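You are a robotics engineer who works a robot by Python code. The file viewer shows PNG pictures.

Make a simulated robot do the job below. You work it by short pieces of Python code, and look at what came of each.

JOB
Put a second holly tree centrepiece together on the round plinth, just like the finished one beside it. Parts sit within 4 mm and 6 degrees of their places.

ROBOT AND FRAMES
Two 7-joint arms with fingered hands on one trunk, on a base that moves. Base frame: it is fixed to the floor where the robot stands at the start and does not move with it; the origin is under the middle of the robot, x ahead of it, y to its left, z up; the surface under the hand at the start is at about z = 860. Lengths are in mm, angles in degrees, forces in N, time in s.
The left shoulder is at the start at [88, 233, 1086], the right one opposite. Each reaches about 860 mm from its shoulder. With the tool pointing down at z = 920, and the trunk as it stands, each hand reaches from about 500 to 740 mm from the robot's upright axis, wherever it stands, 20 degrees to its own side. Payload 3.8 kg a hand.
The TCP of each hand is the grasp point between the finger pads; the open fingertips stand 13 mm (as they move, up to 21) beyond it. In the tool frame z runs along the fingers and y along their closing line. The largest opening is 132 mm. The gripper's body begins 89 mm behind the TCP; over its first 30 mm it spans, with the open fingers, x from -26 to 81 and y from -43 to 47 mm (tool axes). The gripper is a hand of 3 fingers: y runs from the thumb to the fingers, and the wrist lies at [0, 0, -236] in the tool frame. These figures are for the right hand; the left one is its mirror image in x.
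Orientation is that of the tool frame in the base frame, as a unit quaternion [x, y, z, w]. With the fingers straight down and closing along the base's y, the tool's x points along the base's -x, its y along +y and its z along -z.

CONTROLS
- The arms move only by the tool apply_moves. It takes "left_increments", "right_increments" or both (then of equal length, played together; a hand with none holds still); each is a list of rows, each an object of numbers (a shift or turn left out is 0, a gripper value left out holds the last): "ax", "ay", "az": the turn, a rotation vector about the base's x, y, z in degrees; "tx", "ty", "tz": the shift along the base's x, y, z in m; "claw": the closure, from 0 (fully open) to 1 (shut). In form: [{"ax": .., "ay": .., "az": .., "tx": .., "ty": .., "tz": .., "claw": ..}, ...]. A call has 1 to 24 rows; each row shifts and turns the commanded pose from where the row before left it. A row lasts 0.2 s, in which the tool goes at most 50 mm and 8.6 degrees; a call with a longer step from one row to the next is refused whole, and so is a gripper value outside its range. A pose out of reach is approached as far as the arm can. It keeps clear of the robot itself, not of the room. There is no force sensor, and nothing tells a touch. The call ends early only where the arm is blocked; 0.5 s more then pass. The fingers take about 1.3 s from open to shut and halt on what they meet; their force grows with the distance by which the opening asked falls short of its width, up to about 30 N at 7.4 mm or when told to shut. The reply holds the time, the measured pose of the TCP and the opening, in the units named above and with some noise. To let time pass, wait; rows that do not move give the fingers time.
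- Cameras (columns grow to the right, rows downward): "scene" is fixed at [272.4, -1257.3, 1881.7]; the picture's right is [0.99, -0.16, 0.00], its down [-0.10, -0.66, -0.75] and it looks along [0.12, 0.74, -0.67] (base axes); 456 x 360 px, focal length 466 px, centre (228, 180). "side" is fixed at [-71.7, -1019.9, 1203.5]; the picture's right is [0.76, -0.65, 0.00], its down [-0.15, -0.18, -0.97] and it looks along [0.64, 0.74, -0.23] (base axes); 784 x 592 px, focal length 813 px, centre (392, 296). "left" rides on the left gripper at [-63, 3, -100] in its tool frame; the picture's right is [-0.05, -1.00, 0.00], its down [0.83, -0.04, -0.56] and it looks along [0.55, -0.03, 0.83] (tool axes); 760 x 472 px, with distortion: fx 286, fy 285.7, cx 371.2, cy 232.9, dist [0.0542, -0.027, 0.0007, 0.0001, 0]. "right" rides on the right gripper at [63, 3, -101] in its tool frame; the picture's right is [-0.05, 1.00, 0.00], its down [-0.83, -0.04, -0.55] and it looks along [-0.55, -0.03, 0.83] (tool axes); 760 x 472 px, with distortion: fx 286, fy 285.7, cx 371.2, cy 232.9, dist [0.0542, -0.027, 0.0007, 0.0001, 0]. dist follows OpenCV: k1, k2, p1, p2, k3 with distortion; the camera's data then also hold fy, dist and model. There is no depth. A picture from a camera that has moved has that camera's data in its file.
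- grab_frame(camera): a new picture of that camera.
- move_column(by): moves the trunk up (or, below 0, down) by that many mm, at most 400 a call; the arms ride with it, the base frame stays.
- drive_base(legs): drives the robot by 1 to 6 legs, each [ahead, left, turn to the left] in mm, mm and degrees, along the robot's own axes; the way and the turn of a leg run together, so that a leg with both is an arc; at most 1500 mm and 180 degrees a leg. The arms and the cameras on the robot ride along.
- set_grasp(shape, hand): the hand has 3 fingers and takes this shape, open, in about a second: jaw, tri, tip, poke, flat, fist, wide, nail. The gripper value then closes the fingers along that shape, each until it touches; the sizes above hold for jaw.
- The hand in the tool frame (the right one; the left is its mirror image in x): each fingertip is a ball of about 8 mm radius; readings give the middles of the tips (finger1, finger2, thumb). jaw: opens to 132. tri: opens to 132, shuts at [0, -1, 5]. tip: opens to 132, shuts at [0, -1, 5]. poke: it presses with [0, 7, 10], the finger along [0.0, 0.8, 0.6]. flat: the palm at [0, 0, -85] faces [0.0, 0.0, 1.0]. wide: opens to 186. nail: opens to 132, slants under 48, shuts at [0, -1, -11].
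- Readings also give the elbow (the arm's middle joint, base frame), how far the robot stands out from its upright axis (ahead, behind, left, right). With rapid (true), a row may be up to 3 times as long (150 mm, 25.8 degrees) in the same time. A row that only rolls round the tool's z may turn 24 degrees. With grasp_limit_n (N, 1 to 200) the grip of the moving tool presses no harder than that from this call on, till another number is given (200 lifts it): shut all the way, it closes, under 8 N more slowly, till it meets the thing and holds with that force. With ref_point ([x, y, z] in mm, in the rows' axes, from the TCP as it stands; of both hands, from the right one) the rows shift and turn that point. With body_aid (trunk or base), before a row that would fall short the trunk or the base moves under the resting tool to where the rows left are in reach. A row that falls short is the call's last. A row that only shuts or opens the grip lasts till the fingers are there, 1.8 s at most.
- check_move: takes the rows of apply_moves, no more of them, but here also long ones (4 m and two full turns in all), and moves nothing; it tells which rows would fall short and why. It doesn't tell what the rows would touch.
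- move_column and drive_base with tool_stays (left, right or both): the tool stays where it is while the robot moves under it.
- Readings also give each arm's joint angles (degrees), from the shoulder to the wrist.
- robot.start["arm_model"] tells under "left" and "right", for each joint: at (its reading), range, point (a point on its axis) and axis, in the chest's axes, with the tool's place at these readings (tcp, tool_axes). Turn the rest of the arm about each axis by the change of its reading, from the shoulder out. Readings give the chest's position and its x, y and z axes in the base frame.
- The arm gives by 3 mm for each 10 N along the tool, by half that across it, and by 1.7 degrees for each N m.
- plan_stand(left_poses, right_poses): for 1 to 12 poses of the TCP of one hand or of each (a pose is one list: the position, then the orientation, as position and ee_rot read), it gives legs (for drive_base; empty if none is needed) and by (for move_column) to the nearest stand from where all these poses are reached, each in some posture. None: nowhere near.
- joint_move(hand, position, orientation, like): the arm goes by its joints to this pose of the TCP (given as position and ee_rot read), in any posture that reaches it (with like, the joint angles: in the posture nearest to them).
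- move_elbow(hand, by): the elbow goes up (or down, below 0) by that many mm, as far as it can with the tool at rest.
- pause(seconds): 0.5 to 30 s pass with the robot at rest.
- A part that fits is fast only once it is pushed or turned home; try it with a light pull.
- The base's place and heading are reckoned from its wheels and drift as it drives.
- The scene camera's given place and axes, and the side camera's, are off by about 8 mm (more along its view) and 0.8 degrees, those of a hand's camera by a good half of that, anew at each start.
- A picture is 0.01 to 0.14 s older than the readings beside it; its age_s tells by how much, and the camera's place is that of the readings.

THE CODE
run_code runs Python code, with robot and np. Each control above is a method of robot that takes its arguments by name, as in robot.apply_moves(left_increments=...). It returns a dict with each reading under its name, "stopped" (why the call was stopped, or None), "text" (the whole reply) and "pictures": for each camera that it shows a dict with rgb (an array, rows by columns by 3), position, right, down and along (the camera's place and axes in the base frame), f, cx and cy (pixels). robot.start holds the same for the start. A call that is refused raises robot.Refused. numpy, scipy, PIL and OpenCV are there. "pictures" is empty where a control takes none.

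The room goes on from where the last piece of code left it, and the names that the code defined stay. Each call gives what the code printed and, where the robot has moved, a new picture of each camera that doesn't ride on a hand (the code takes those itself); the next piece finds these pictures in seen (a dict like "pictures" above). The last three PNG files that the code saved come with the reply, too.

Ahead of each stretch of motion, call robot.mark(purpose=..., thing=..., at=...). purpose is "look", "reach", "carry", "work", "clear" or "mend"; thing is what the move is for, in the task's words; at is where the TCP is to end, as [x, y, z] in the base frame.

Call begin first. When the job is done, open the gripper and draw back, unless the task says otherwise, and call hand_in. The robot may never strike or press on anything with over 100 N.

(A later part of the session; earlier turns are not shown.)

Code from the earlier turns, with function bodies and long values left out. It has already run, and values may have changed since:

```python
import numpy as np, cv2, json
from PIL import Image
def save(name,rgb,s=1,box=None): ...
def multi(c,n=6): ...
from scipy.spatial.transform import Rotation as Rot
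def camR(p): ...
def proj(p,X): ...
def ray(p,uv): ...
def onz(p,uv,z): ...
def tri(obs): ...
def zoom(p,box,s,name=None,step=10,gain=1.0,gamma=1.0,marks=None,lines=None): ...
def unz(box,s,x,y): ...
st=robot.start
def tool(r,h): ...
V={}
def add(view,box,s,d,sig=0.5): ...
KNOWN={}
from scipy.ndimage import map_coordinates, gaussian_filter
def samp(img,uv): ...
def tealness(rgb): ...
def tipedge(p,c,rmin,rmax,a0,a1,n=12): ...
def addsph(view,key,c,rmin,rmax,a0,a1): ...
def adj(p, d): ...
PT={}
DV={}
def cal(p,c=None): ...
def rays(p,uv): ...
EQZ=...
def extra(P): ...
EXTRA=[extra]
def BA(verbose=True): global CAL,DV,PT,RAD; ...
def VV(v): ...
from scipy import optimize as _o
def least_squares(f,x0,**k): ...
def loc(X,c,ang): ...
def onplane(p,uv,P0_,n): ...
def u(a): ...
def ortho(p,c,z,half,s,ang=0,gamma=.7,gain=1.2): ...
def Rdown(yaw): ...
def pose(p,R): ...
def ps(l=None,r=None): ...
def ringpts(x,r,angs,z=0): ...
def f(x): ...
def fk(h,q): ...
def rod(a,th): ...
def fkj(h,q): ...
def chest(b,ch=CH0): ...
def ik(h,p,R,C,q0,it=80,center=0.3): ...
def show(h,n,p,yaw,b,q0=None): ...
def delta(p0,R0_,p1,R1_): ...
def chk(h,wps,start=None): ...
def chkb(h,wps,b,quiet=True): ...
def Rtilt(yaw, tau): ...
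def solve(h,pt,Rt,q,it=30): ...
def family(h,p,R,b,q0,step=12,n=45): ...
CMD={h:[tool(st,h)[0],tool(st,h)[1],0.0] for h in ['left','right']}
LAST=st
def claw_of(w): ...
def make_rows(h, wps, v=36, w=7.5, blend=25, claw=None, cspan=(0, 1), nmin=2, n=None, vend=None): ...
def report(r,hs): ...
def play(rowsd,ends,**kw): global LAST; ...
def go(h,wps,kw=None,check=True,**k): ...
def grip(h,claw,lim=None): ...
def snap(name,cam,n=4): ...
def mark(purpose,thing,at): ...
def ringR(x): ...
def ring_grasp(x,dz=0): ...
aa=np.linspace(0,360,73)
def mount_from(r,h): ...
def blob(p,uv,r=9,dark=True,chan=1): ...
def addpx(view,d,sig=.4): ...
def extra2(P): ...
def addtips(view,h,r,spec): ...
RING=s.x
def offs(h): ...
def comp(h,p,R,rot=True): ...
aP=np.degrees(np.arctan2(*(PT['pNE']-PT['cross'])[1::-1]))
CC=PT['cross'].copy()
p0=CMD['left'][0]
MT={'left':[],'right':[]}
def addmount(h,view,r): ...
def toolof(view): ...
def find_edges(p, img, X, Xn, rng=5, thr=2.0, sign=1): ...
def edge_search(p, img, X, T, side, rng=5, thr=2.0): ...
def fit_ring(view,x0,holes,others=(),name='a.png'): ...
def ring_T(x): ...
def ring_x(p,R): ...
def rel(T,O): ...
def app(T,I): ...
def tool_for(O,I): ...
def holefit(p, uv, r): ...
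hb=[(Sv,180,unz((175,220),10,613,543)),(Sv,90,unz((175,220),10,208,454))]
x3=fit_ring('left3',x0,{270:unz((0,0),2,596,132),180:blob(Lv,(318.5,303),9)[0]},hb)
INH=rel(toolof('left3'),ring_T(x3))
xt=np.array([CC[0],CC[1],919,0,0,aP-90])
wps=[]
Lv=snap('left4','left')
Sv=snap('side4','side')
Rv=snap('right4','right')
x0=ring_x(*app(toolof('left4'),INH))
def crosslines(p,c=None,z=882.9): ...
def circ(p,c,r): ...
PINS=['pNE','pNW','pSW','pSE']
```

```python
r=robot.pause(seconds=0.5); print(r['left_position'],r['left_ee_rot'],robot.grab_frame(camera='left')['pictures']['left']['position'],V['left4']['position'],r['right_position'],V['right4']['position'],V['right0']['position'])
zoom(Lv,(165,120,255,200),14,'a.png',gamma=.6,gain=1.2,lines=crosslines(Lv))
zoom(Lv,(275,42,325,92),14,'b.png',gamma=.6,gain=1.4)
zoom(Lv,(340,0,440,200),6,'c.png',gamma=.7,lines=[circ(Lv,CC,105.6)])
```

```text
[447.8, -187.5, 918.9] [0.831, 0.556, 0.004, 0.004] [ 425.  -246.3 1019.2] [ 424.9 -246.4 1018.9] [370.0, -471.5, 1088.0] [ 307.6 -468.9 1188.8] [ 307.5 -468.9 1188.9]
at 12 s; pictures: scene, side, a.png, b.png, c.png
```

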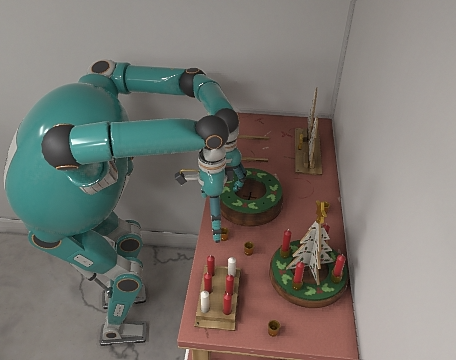

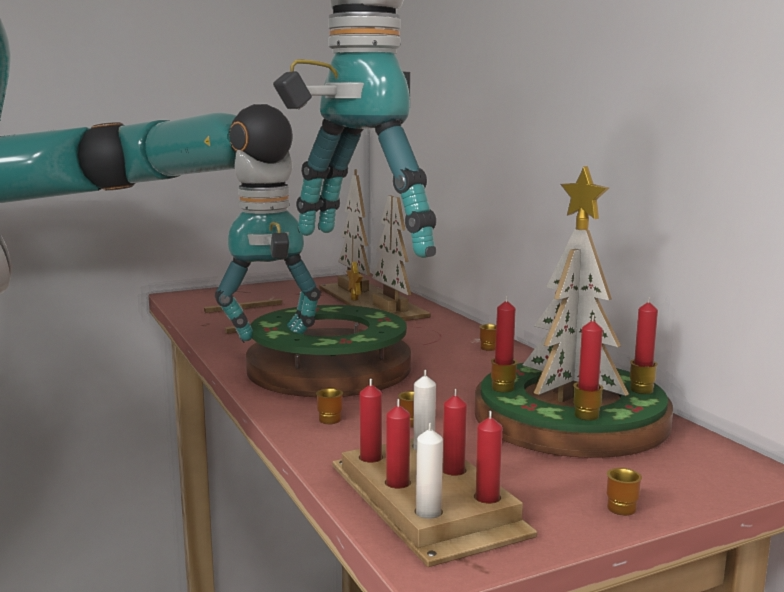

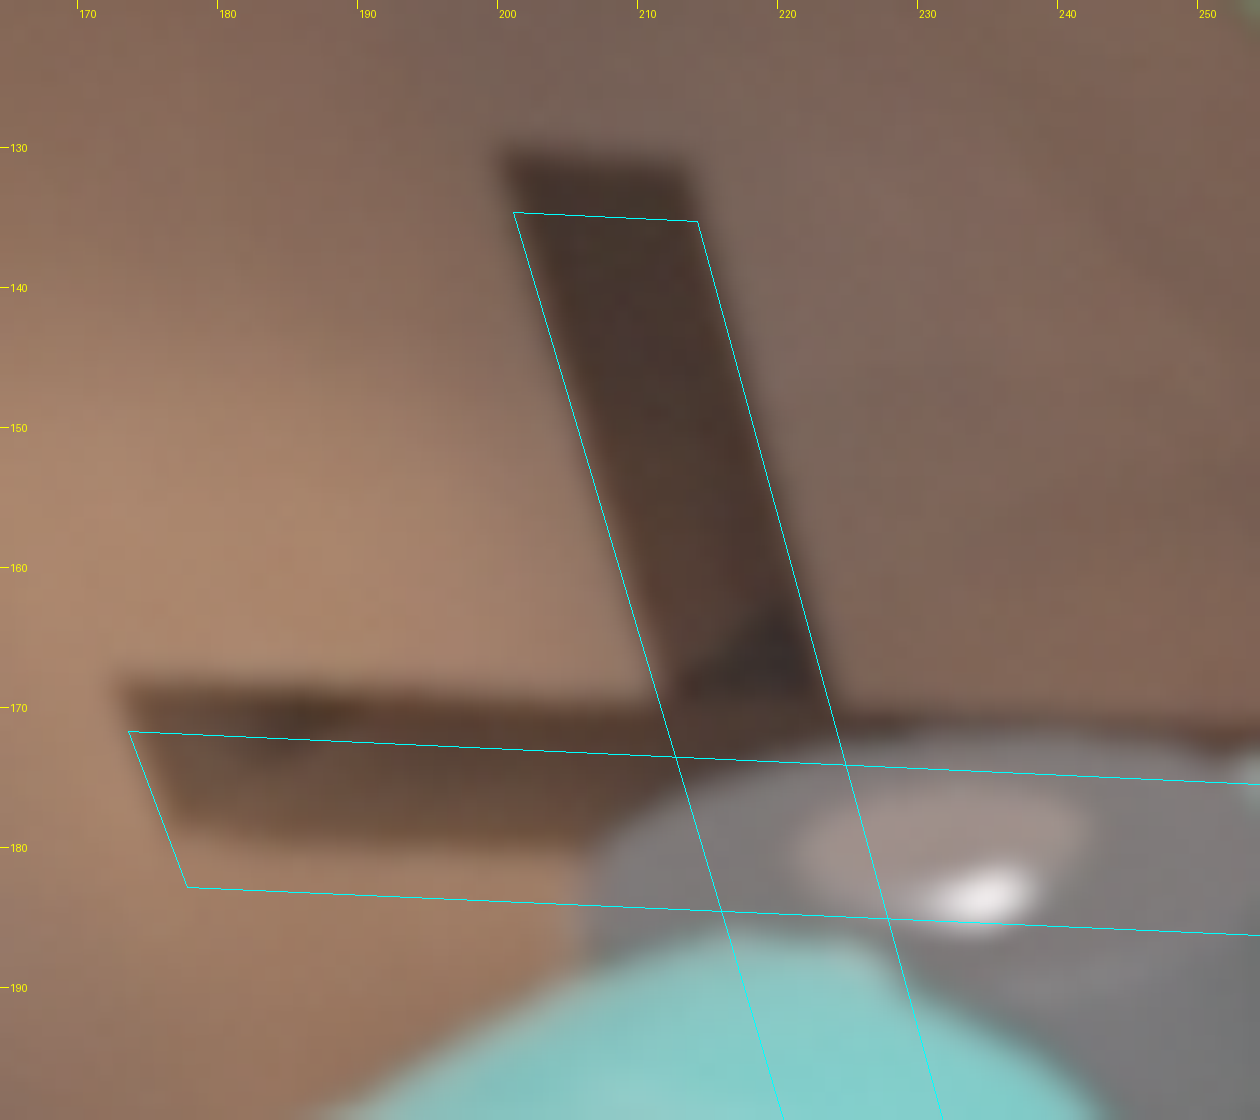

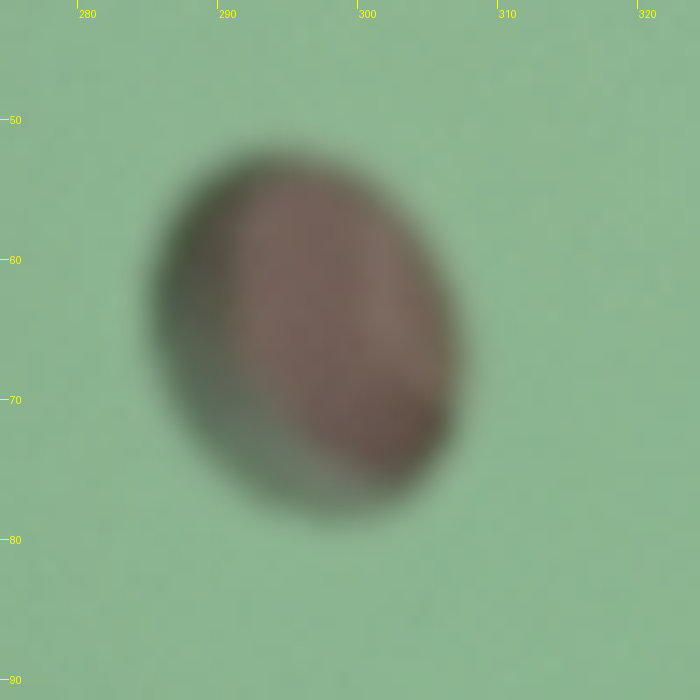

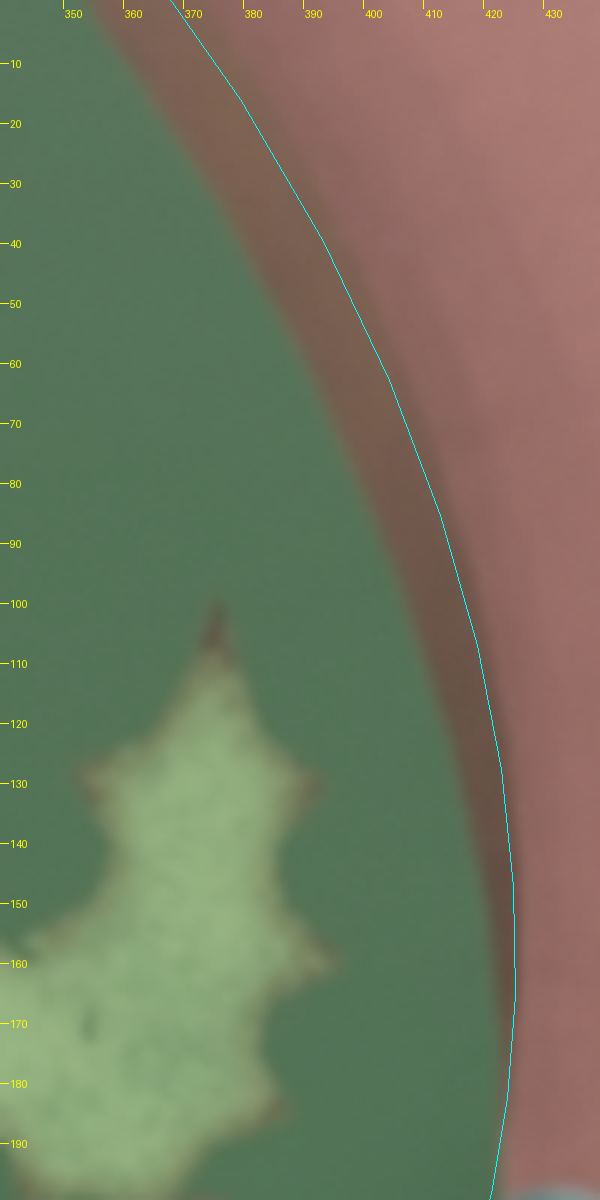

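```python
zoom(VV('left3'),(610,225,760,420),7,'a.png',gamma=.8)
zoom(VV('left2'),(600,325,760,430),8,'b.png',gamma=.8)
ims=[zoom(VV('left1'),(465,130,500,160),10,gamma=.8),zoom(VV('left1'),(380,260,415,290),10,gamma=.8),zoom(VV('left2'),(505,165,540,195),10,gamma=.8),zoom(VV('left2'),(385,320,420,350),10,gamma=.8),
     zoom(VV('left3'),(460,128,495,158),10,gamma=.8),zoom(VV('left4'),(245,358,280,388),10,gamma=.8),zoom(VV('left4'),(370,355,405,385),10,gamma=.8),zoom(VV('left0'),(205,5,240,35),10,gamma=.8)]
def sheet(ims,nc,name):
    w=max(i.width for i in ims); h=max(i.height for i in ims); nr=-(-len(ims)//nc)
    o=Image.new('RGB',(w*nc,h*nr))
    for k,i in enumerate(ims): o.paste(i,((k%nc)*w,(k//nc)*h))
    o.save(name)
sheet(ims,4,'c.png')
```

```text
at 12 s; pictures: a.png, b.png, c.png
```

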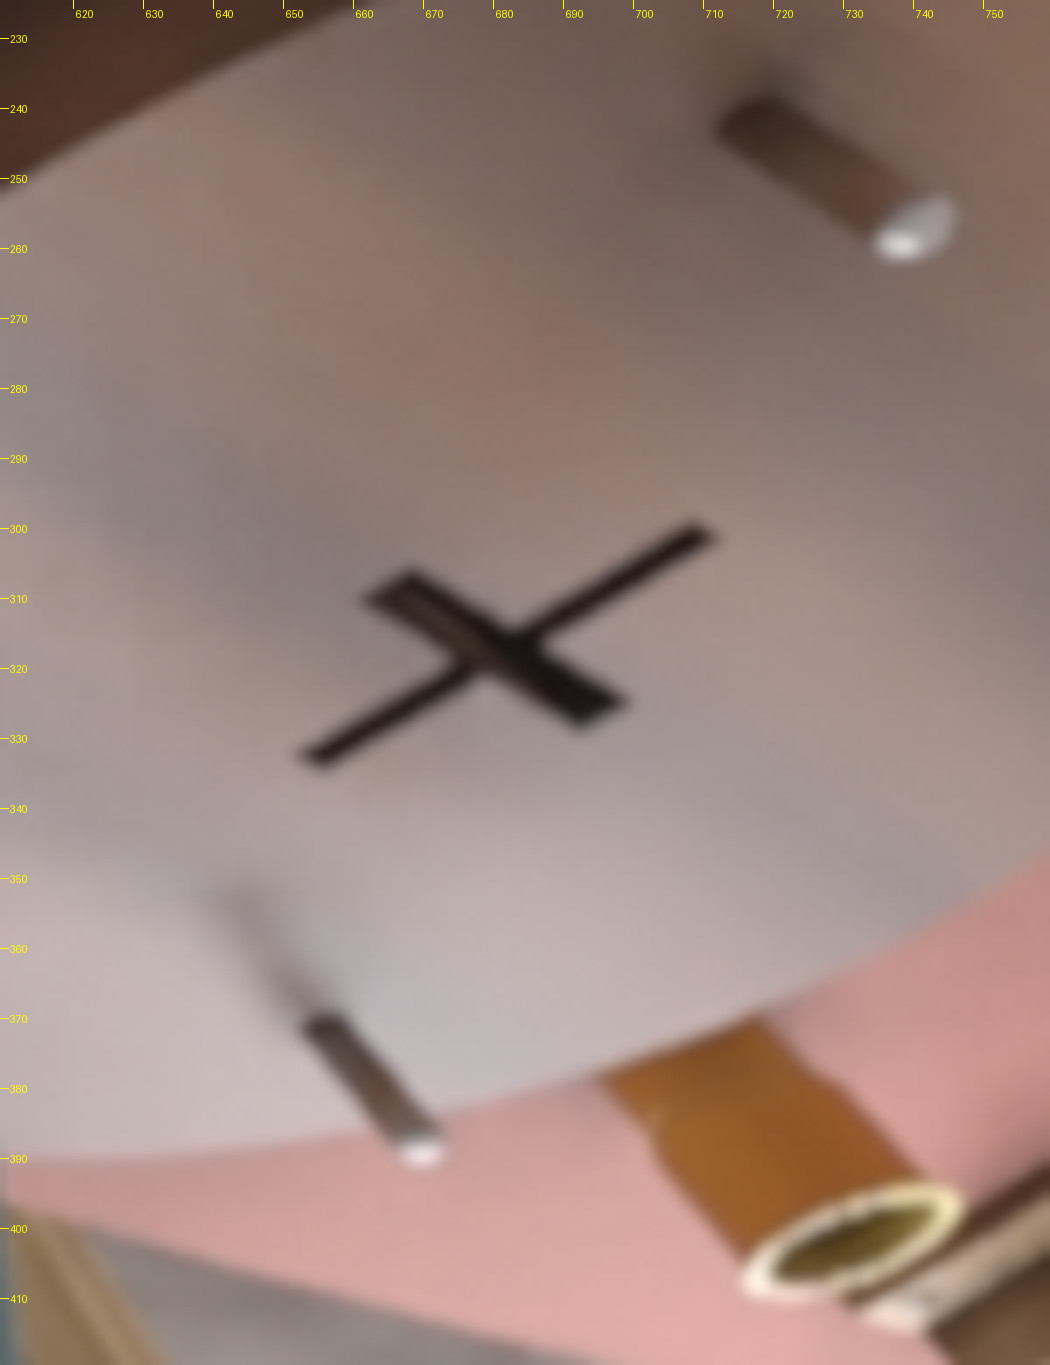

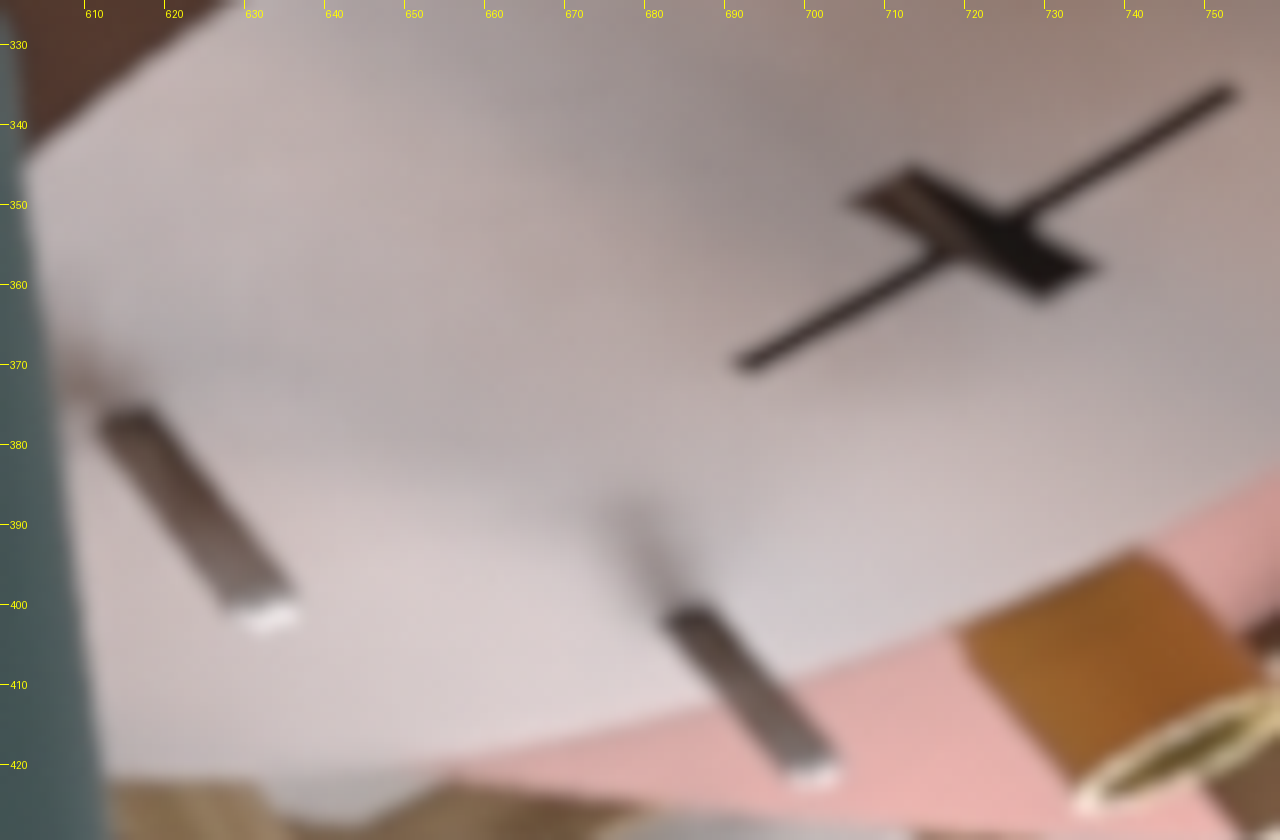

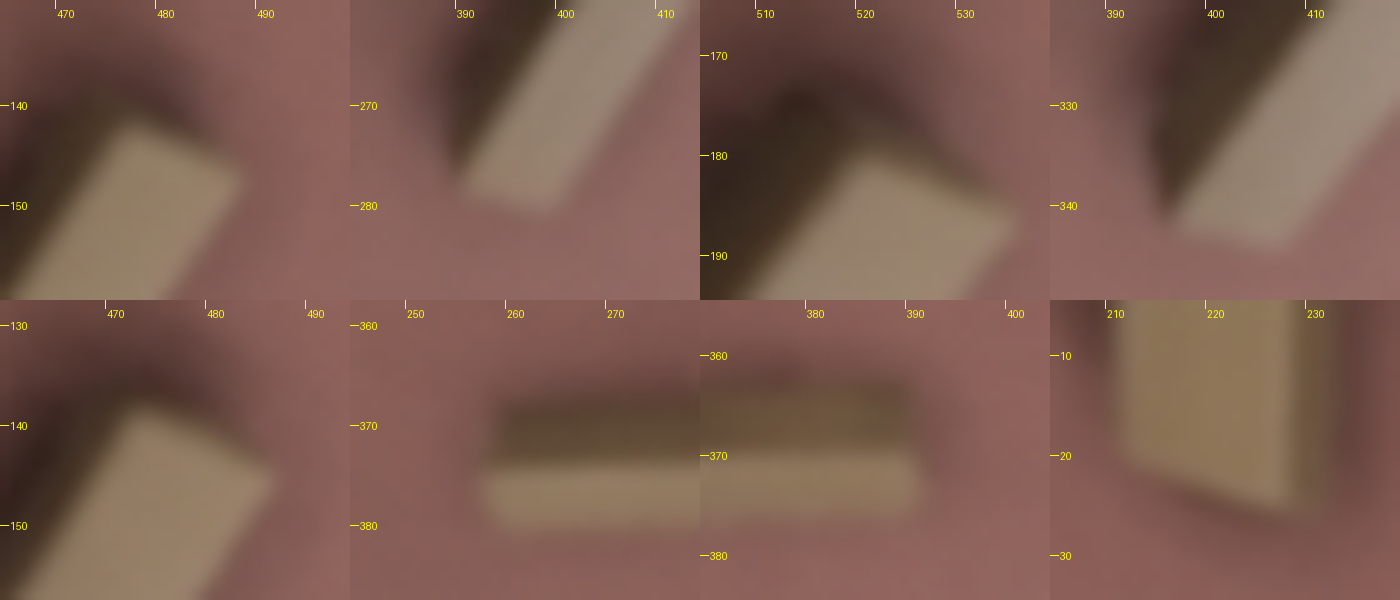

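```python
add('left1',(465,130),10,dict(tEn=(125,117),tEs=(246,178)),.6); add('left1',(380,260),10,dict(tWn=(105,187),tWs=(202,217)),.6)
add('left2',(505,165),10,dict(tEn=(162,150),tEs=(321,222)),.8); add('left2',(385,320),10,dict(tWn=(120,226),tWs=(232,253)),.6)
add('left3',(460,128),10,dict(tEn=(133,102),tEs=(279,178)),.6)
add('left4',(245,358),10,dict(tEs=(133,172),tEn=(145,232)),.6); add('left4',(370,355),10,dict(tWs=(217,152),tWn=(222,217)),.6)
add('left0',(205,5),10,dict(tWn=(68,160),tWs=(237,213)),.7)
add('left3',(610,225),7,dict(pNE=(917,229),bNE=(748,120),pSW=(421,1150),bSW=(323,1027),cross=(498,654),cup1=(852,1242)),.6)
add('left2',(600,325),8,dict(pNW=(265,613),bNW=(125,422),pSW=(812,771),bSW=(686,616),cross=(982,235)),.6)
XC=dict(xSe=(1,-7.4),xSw=(-1,-7.4),xEs=(7.4,-1),xEn=(7.4,1),xWs=(-7.4,-1),xWn=(-7.4,1),xise=(1,-1),xisw=(-1,-1))
add('left4',(165,120),14,dict(xSe=(496,147),xSw=(687,159),xEs=(112,680),xEn=(172,832),xise=(657,695),xisw=(840,707)),.4)
add('left0',(400,0),4,dict(xWn=(722,168),xWs=(752,189),xSe=(992,67),xSw=(957,113),xisw=(861,40)),.5)
def extra3(P):
    a=P['pNE']-P['cross']; ang=np.degrees(np.arctan2(a[1],a[0]))-45; r=[]
    L={k:loc(P[k],P['cross'],ang) for k in XC}
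    hw=np.mean([abs(L[k][i]) for k in XC for i in (0,1) if abs(XC[k][i])==1]); hl=np.mean([abs(L[k][i]) for k in XC for i in (0,1) if abs(XC[k][i])>1])
    for k,v in XC.items():
        r+=[(L[k][i]-np.sign(v[i])*(hw if abs(v[i])==1 else hl))/.1 for i in (0,1)]+[(L[k][2]-P['cross'][2])/.1]
    return r
for k,v in XC.items(): PT[k]=CC+3.05*(v[0]*u(aP-45)+v[1]*u(aP+45))
EXTRA.append(extra3); EQZ.append(['tEn','tEs','tWn','tWs'])
add('side0',(235,280),8,dict(gNE=(972,247),gNW=(353,297),gSW=(493,481),gSE=(1164,420)),.3)
addpx('left4',dict(gSW=unz((275,42),14,305,336),gNW=blob(VV('left4'),(318.5,303),9)[0]),.3)
add('right0',(460,120),5,dict(gNW=(1132,528)),.4)
def extra4(P):
    h=[P['g'+k] for k in ['NE','NW','SW','SE']]; rp=np.linalg.norm((P['pNW']-P['cross'])[:2])
    return list((h[0]+h[2]-h[1]-h[3])/.1)+[(np.linalg.norm(h[0]-h[2])-2*rp)/.1,(np.linalg.norm(h[1]-h[3])-2*rp)/.1,((h[0]-h[2])@(h[1]-h[3]))/150/.1]
for k in ['NE','NW','SW','SE']: PT['g'+k]=PT['p'+k]+[0,0,20]
EXTRA.append(extra4)
# fingertips seen by a hand's own camera: tie them to that picture's pose through the nominal mount
NOM={'left':np.array([-62.7,2.7,-100.3]),'right':np.array([62.6,2.6,-100.7])}
def toolof(view):
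    h=V[view]['cam']; Rm=Rot.concatenate([b for a,b in MT[h]]).mean()
    c=V[view]; R=Rot.from_matrix(camR(c).T)*Rm.inv(); return c['position']-R.apply(NOM[h]),R
p,R=toolof('left1')
for i in range(3): KNOWN[f'left{i}_left1']=p+R.apply(V['left1']['last']['left_fingertips'][i])
BA()
print({v:d.round(2).tolist() for v,d in DV.items()})
for k in ['NE','NW','SW','SE']: print(k,PT['g'+k]-PT['p'+k])
```

```text
scene0 rms 0.18 {}
side0 rms 0.18 {}
right0 rms 0.32 {}
left0 rms 0.26 {}
left1 rms 0.34 {}
left2 rms 0.44 {'pNW': [0.1, -1.0]}
left3 rms 0.26 {}
left4 rms 0.29 {}
 sph side0 left1_0 -0.82 0.3 [-0.1 -0.5  0.3]
 sph side0 left0_0 -0.43 0.49 [-0.9 -0.1  0.3]
 sph side0 left2_0 0.0 0.17 [-0.3  0.1  0. ]
 sph side0 right0_0 0.2 0.21 [ 0.5 -0.3 -0.1]
 sph side0 right1_0 -0.16 0.12 [-0.2  0.   0. ]
 sph side0 right2_0 -0.01 0.19 [ 0.   0.  -0.1]
 sph right0 right0_0 -0.01 0.24 [ 0.5 -0.3 -0.1]
 sph right0 right1_0 0.06 0.12 [-0.2  0.   0. ]
 sph right0 right2_0 0.04 0.15 [ 0.   0.  -0.1]
 sph left0 left0_0 -0.05 0.35 [-0.9 -0.1  0.3]
 sph left0 left1_0 0.19 0.3 [-0.1 -0.5  0.3]
 sph left0 left2_0 0.0 0.28 [-0.3  0.1  0. ]
 sph left1 left0_left1 0.12 0.34 [-0.2 -0.6  0. ]
 sph left1 left1_left1 0.18 0.23 [ 0.3 -0.4 -0.3]
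 sph left1 left2_left1 0.07 0.2 [ 0.3  0.  -0.2]
rad [7.8 8.7]
scene [ 5.3 -6.3 -4.6  0.4  0.3 -0.5] [3.7 3.9 4.1 0.1 0.1 0.2]
side [-0.4  0.1 -5.  -0.5  0.  -0.2] [1.2 1.1 2.  0.1 0.1 0.1]
left [ 3.6  1.5 -1.4 -0.2 -0.1 -0.2] [0.4 0.5 0.6 0.1 0.1 0.1]
right [ 0.6 -2.6  3.   0.2 -0.2 -0.6] [0.7 0.7 0.8 0.2 0.1 0.1]
R1 [ 360.9 -490.5  956.1] [0.6 0.6 0.6]
R2 [ 346.7 -543.9  956.1] [0.6 0.6 0.6]
R3 [ 400.  -558.2  956.1] [0.7 0.7 0.6]
R4 [ 386.1 -611.6  956.1] [0.7 0.8 0.6]
W1 [ 332.8 -596.5  956. ] [0.7 0.8 0.6]
bNE [ 585.3 -185.3  882.7] [0.4 0.4 0.6]
bNW [ 486.5 -146.3  882.7] [0.3 0.3 0.6]
bSE [ 546.4 -284.1  882.7] [0.5 0.5 0.6]
bSW [ 447.5 -245.   882.6] [0.4 0.4 0.6]
cross [ 516.4 -215.2  882.6] [0.3 0.4 0.6]
cs1 [ 309.9 -625.2  865.1] [0.8 0.8 0.8]
cs2 [ 353.9 -456.2  865.1] [0.7 0.7 0.8]
cup1 [ 415.4 -353.1  889.7] [0.6 0.6 0.6]
cup2 [ 476.8 -417.   889.7] [0.9 0.8 0.7]
cup3 [ 737.2 -289.7  889.7] [1.8 1.4 0.7]
cup4 [ 489.9 -673.   889.7] [1.3 1.1 0.7]
gNE [ 585.2 -185.8  917.7] [0.4 0.5 0.7]
gNW [ 486.5 -146.6  918.3] [0.3 0.4 0.6]
gSE [ 546.  -284.5  917.2] [0.5 0.5 0.7]
gSW [ 447.3 -245.3  917.8] [0.4 0.4 0.6]
h0 [642.7 186.2 868.9] [0.5 0.5 0.7]
h1 [537.  175.4 871.8] [0.5 0.5 0.8]
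h2 [548.1  70.1 880.2] [0.4 0.4 0.7]
h3 [653.7  80.9 877.4] [0.4 0.4 1. ]
k1 [ 301.  -631.   864.2] [0.9 0.8 0.8]
k2 [ 348.4 -447.2  864.2] [0.7 0.7 0.8]
m1 [ 567.9 -466.4  994.8] [1.6 1.5 0.9]
m2 [ 573.6 -572.8  994.8] [1.6 1.4 0.9]
m3 [ 679.7 -567.9  994.8] [2.  1.5 0.9]
pNE [ 585.3 -185.3  898.6] [0.4 0.4 0.6]
pNW [ 486.5 -146.3  898.6] [0.3 0.3 0.6]
pSE [ 546.4 -284.1  898.5] [0.5 0.5 0.6]
pSW [ 447.5 -245.   898.6] [0.4 0.4 0.6]
tEn [622.  -15.2 866.2] [0.4 0.5 0.7]
tEs [619.  -24.8 866.1] [0.4 0.5 0.7]
tWn [495.8  17.2 866.2] [0.4 0.4 0.7]
tWs [493.3   7.9 866.2] [0.4 0.4 0.7]
ts1 [710.9 -90.3 865.8] [1.8 2.3 1.2]
ts2 [771.2 143.7 865.8] [2.  2.8 1.2]
xEn [ 538.4 -220.5  882.6] [0.4 0.4 0.6]
xEs [ 536.1 -226.2  882.6] [0.4 0.4 0.6]
xSe [ 511.1 -237.1  882.6] [0.4 0.4 0.6]
xSw [ 505.3 -234.9  882.6] [0.4 0.4 0.6]
xWn [ 496.7 -204.1  882.6] [0.3 0.4 0.6]
xWs [ 494.4 -209.8  882.6] [0.3 0.4 0.6]
xise [ 518.2 -219.2  882.6] [0.4 0.4 0.6]
xisw [ 512.4 -216.9  882.6] [0.4 0.4 0.6]
{'left0': [-0.19, 0.11, -0.67, -0.06, 0.0, 0.09], 'right0': [0.01, -0.04, 0.02, 0.01, -0.01, -0.03], 'left1': [0.24, -0.09, 0.02, 0.04, 0.02, -0.02], 'left2': [-1.05, -0.45, 0.08, 0.02, -0.05, -0.07], 'left3': [0.26, -0.01, 0.1, 0.05, 0.03, -0.02], 'left4': [0.45, 0.48, 0.32, -0.07, -0.01, 0.02]}
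NE [-0.1 -0.6 19.1]
NW [ 0.1 -0.3 19.7]
SW [-0.2 -0.3 19.2]
SE [-0.4 -0.4 18.7]
at 12 s; pictures: none, as the robot has not moved
```

```python
CC=PT['cross'].copy(); aP=np.degrees(np.arctan2(*(PT['pNE']-CC)[1::-1]))
def nudge(h,d,drot=(0,0,0),**k):
    k.setdefault('check',False)
    return go(h,[(CMD[h][0]+np.array(d,float),Rot.from_rotvec(np.radians(drot))*CMD[h][1])],**k)
r=nudge('left',(0.15,0.4,-15),v=4.5)
Lv=snap('left5','left'); Sv=snap('side5','side'); print(toolof('left5')[0]-toolof('left4')[0])
zoom(Lv,(0,0,480,380),3,'a.png',step=40,gamma=.8,lines=crosslines(Lv)+[circ(Lv,PT[k],2.8) for k in PINS])
zoom(Sv,(235,280,425,400),8,'b.png',gamma=.7)
print(blob(Lv,(318.5,303),9),blob(V['left4'],(318.5,303),9))
def berries(p,gs):
    q=dict(p); q['rgb']=(p['rgb'][...,0]-p['rgb'][...,1])[...,None]; return [blob(q,g,r_,False,0)[0] for g,r_ in gs]
print(berries(Lv,[((350,216),12),((10,202),14)]),berries(V['left4'],[((350,216),12),((10,202),14)]))
```

```text
left at [ 448.7 -187.8  905. ] err [ 0.5 -2.2  1.2] rot err [0.09, 0.08, -0.11] w 44.9 elbow [383.6, 102.9, 1109.1] q [125.0, 8.0, -69.0, 65.0, -89.0, 96.0, -119.0]
   tips [[-12.1, 29.7, 4.9], [12.1, 29.5, 4.6], [0.1, -29.9, 2.9]]
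t 13.0 chest [40.9, 0.7, 1073.2]
[  1.    1.  -14.3]
(array([318.9, 303.2]), np.float64(5.610719481345157)) (array([318.7, 302.9]), np.float64(5.480466433944722))
[array([349.9, 216.5]), array([  6. , 202.6])] [array([349.5, 216.3]), array([  7.7, 202.5])]
at 13 s; pictures: scene, side, a.png, b.png
```

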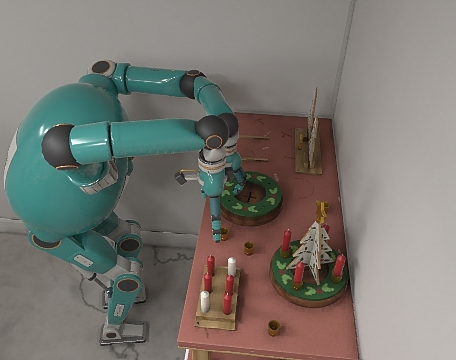

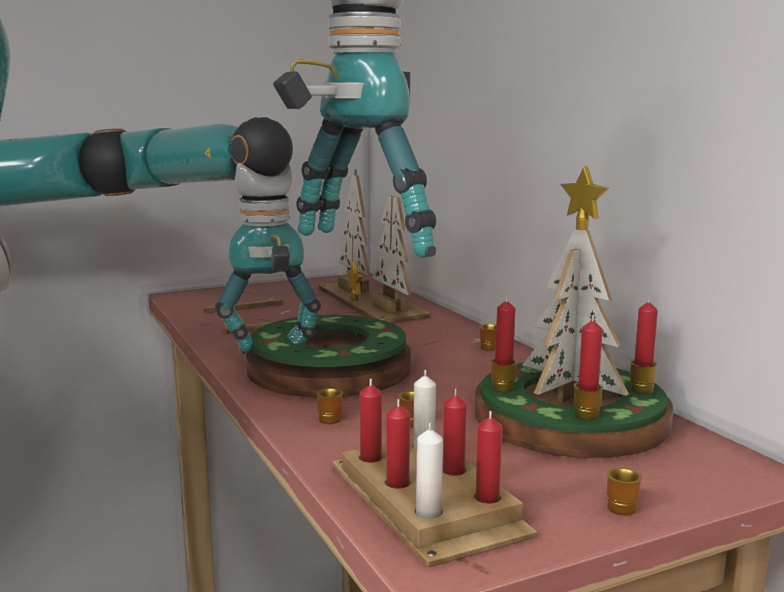

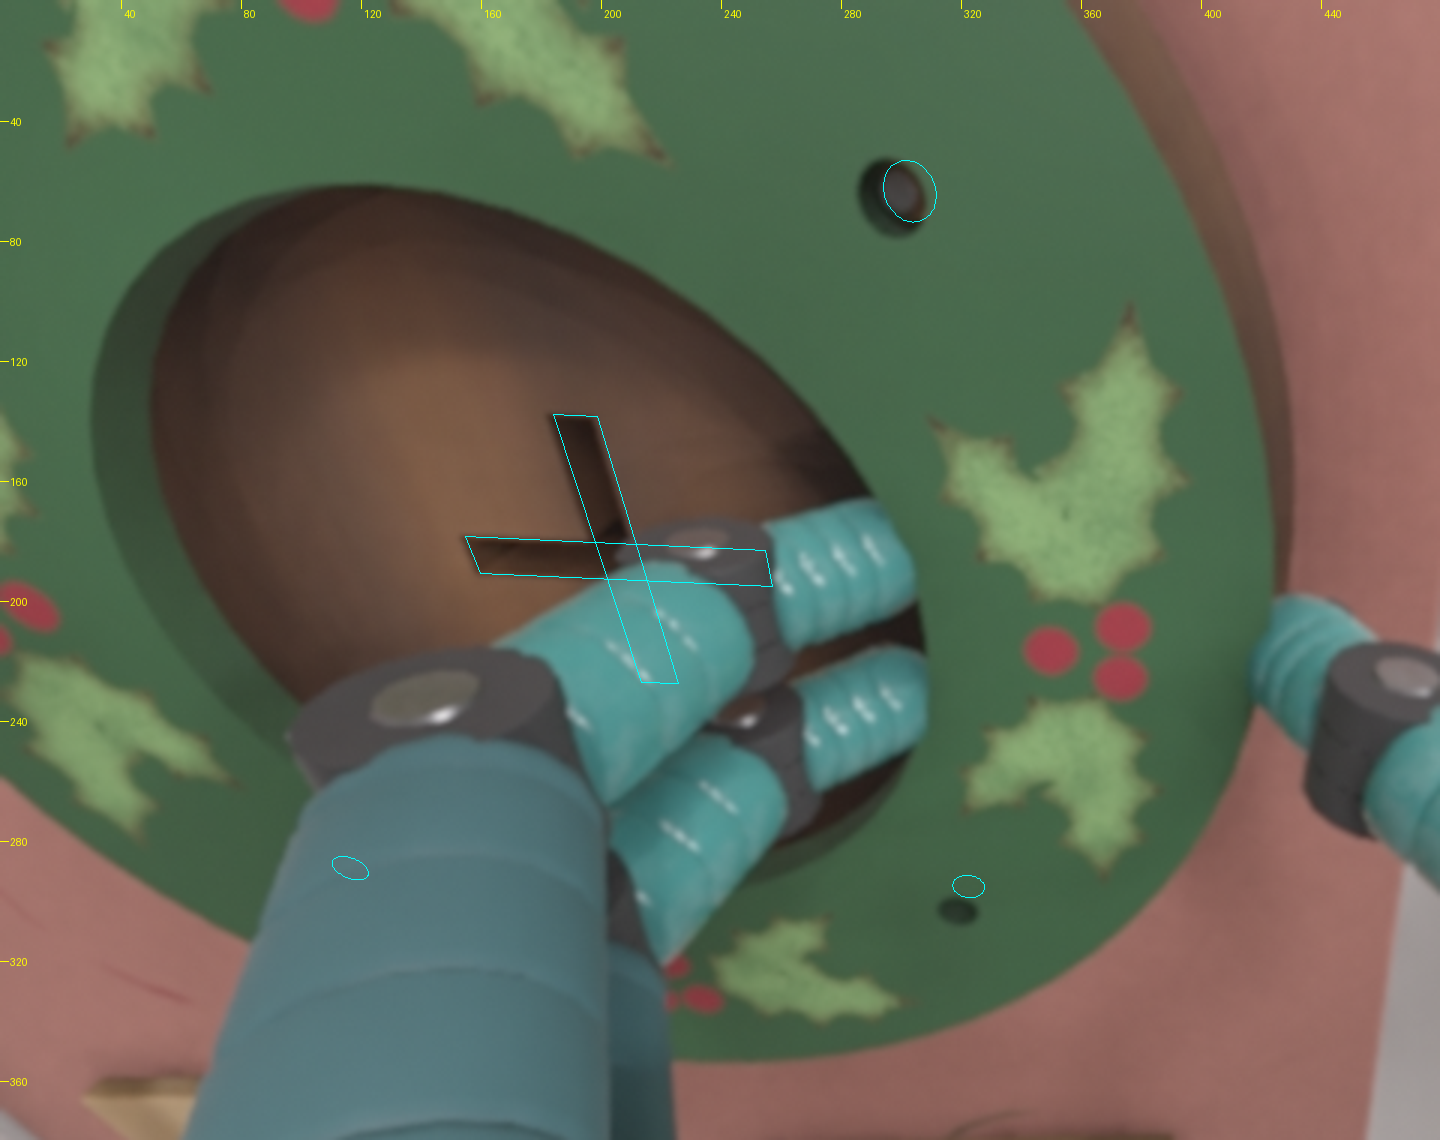

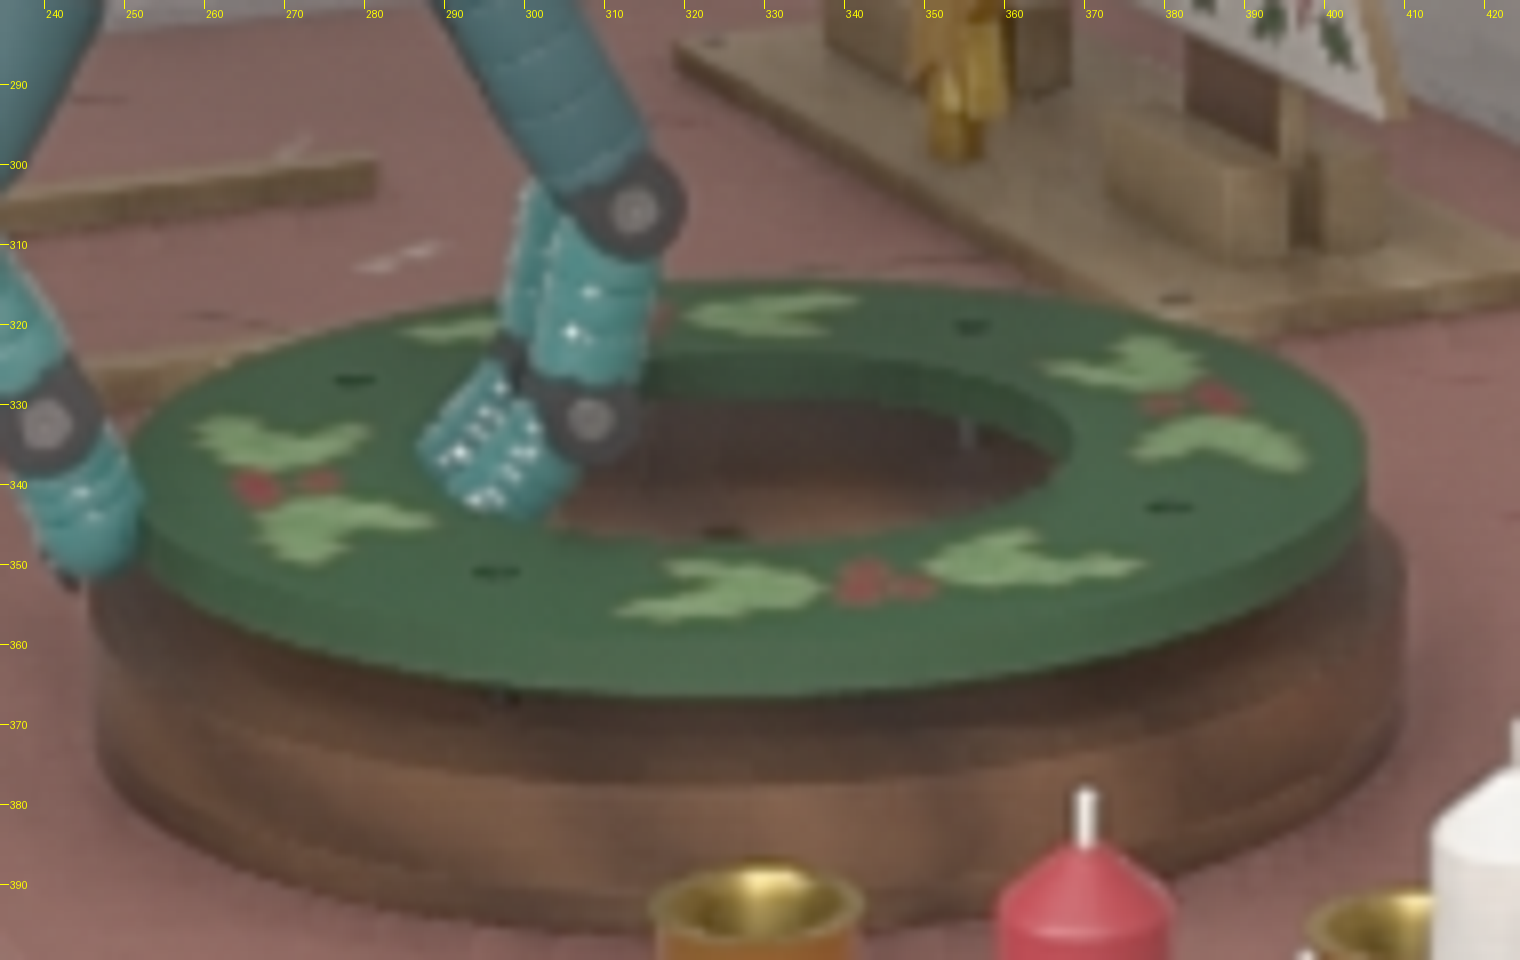

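```python
r=nudge('left',(-0.3,-0.1,-8.5),v=3.5)
Lv=snap('left6','left'); Sv=snap('side6','side'); print(toolof('left6')[0]-toolof('left4')[0])
zoom(Lv,(0,0,480,380),3,'a.png',step=40,gamma=.8,lines=crosslines(Lv)+[circ(Lv,PT[k],2.8) for k in PINS])
zoom(Sv,(235,280,425,400),8,'b.png',gamma=.7)
print(berries(Lv,[((350,216),12),((10,202),14)]))
```

```text
left at [ 448.5 -187.3  897.1] err [ 0.6 -1.6  1.8] rot err [-0.07, 0.11, -0.11] w 44.7 elbow [386.5, 102.9, 1105.8] q [124.0, 8.0, -70.0, 66.0, -89.0, 95.0, -119.0]
   tips [[-12.1, 29.7, 4.9], [12.1, 29.5, 4.6], [0.1, -29.9, 2.9]]
t 13.8 chest [40.8, 0.7, 1073.2]
[  0.3   1.5 -21.2]
[array([350. , 216.5]), array([  5.3, 202.7])]
at 14 s; pictures: scene, side, a.png, b.png
```

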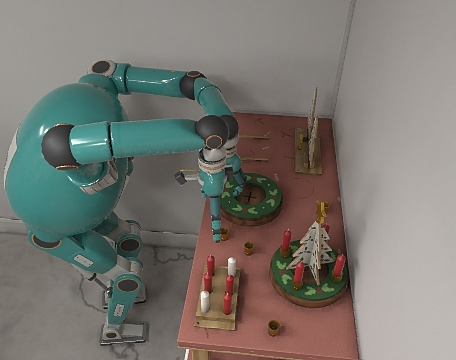

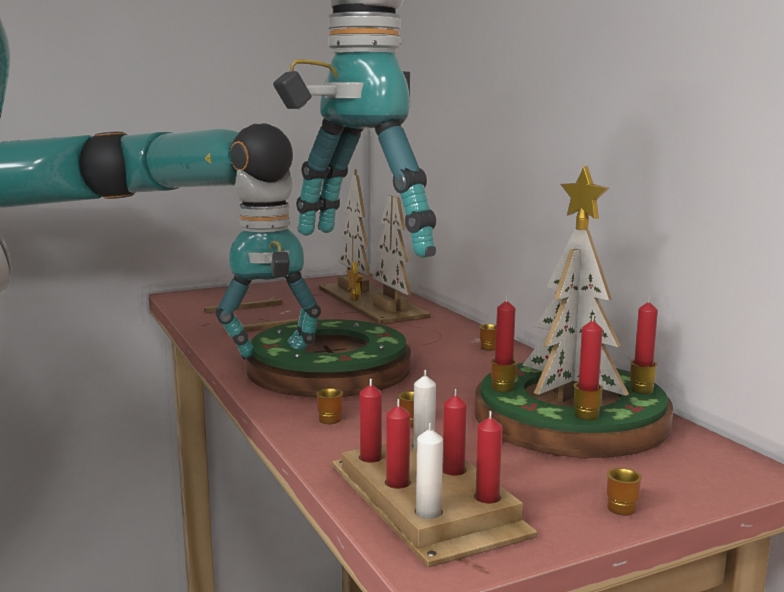

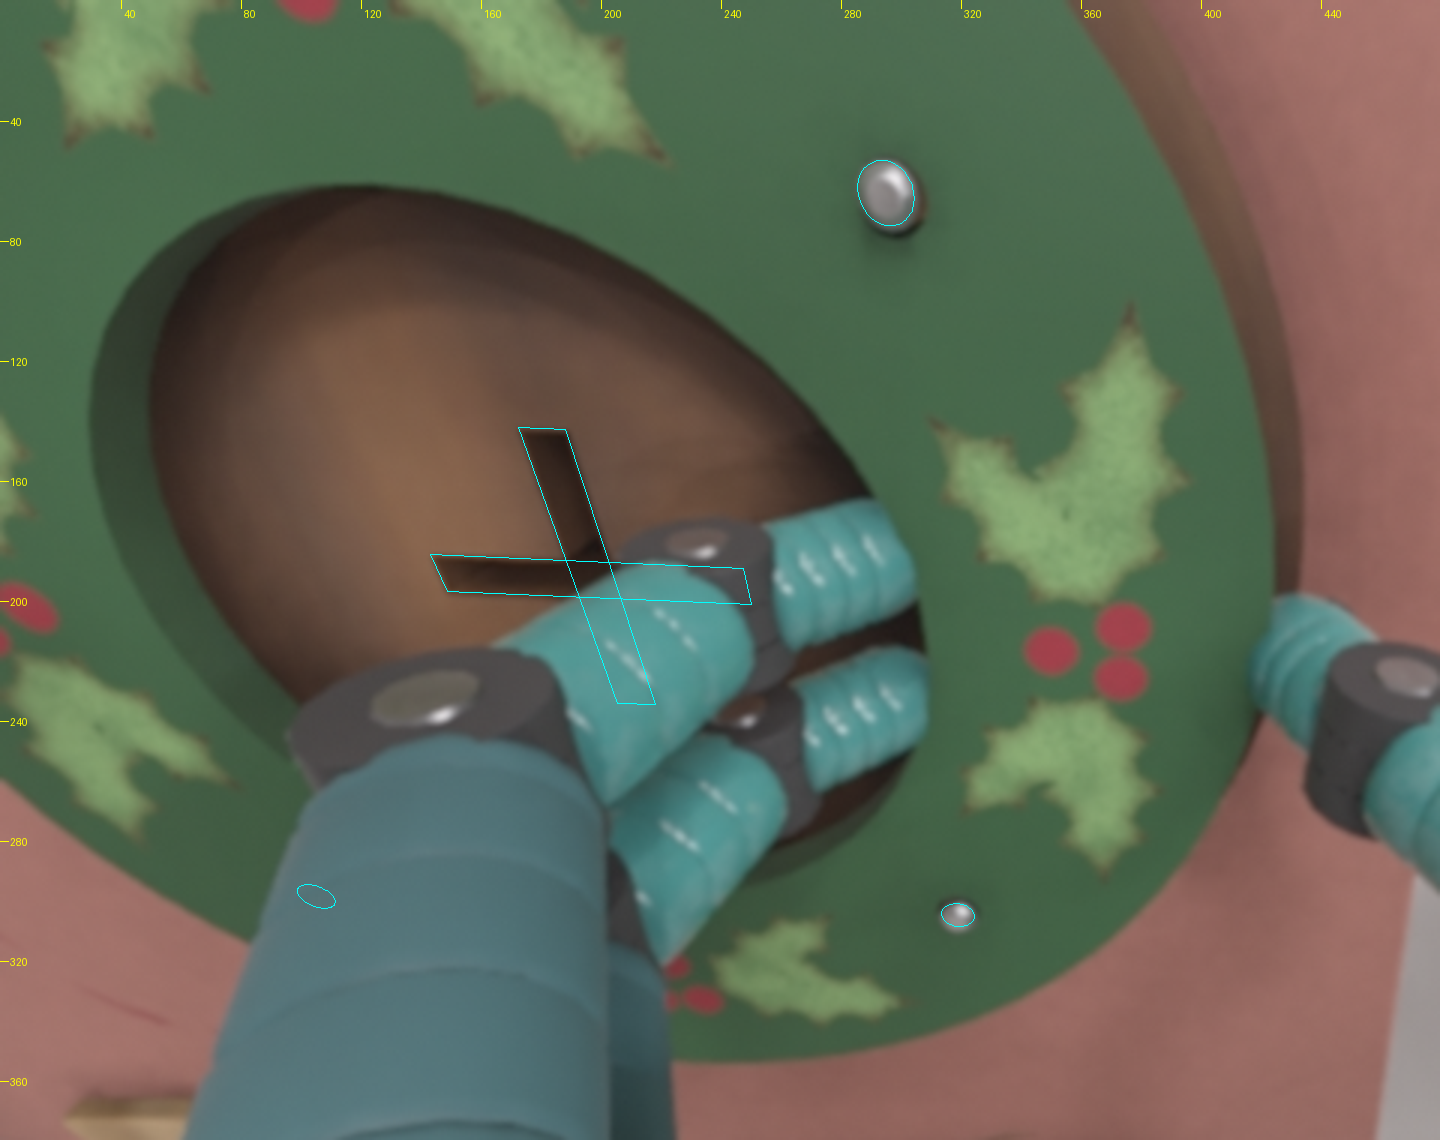

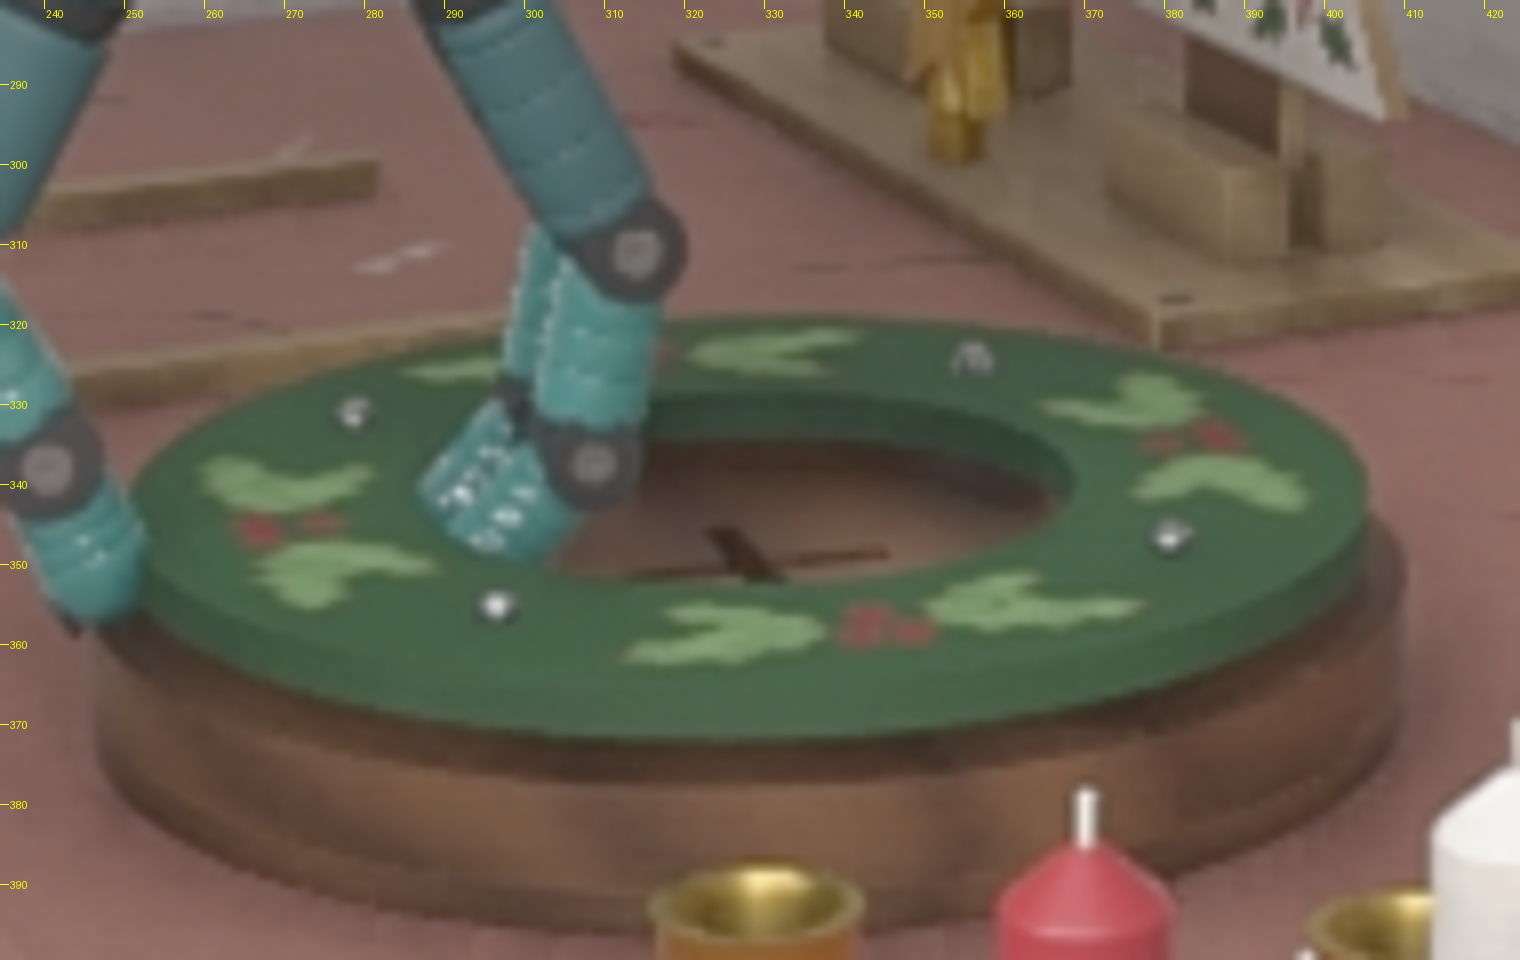

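```python
PARK=np.array([600,10,1000.])
mark('clear','holly ring',PARK)
r=grip('left',claw_of(66))
p0=CMD['left'][0]
rows,end=make_rows('left',[(p0+[0,0,45],CMD['left'][1]),((520,-90,985),Rdown(-40)),(PARK,Rdown(45))],v=38,w=8.2,blend=30,claw=claw_of(45),cspan=(.3,1))
print(len(rows))
r=play({'left':rows},{'left':end})
Lv=snap('left7','left'); Sv=snap('side7','side'); addmount('left','left7',LAST); print(MT['left'][-1][0])
zoom(Lv,(0,0,760,472),2,'a.png',step=40,gamma=.8,lines=crosslines(Lv)+[circ(Lv,PT[k],2.8) for k in PINS]+[circ(Lv,np.r_[CC[:2],890.6],99)])
zoom(Sv,(235,300,425,400),8,'b.png',gamma=.7,lines=[circ(Sv,np.r_[CC[:2],890.6],99)])
```

```text
left at [ 447.9 -187.7  897.8] err [ 0.  -2.   2.5] rot err [-0.07, -0.31, -0.11] w 70.1 elbow [387.4, 109.4, 1105.8] q [124.0, 8.0, -70.0, 66.0, -90.0, 95.0, -118.0]
   tips [[-12.1, 44.9, 5.5], [12.4, 45.0, 5.4], [0.4, -41.7, 4.1]]
t 15.3 chest [40.5, 0.8, 1073.2]
23
left at [ 601.1    9.1 1001.5] err [ 1.1 -0.9  1.5] rot err [-0.3, 0.12, -0.33] w 46.1 elbow [403.4, 221.6, 1163.2] q [128.0, 31.0, -70.0, 54.0, -83.0, 104.0, 7.0]
   tips [[-12.7, 30.7, 5.0], [12.3, 31.3, 4.5], [0.3, -31.9, 4.3]]
t 20.3 chest [40.8, 0.7, 1073.2]
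[ -63.3    5.  -100. ]
at 20 s; pictures: scene, side, a.png, b.png
```

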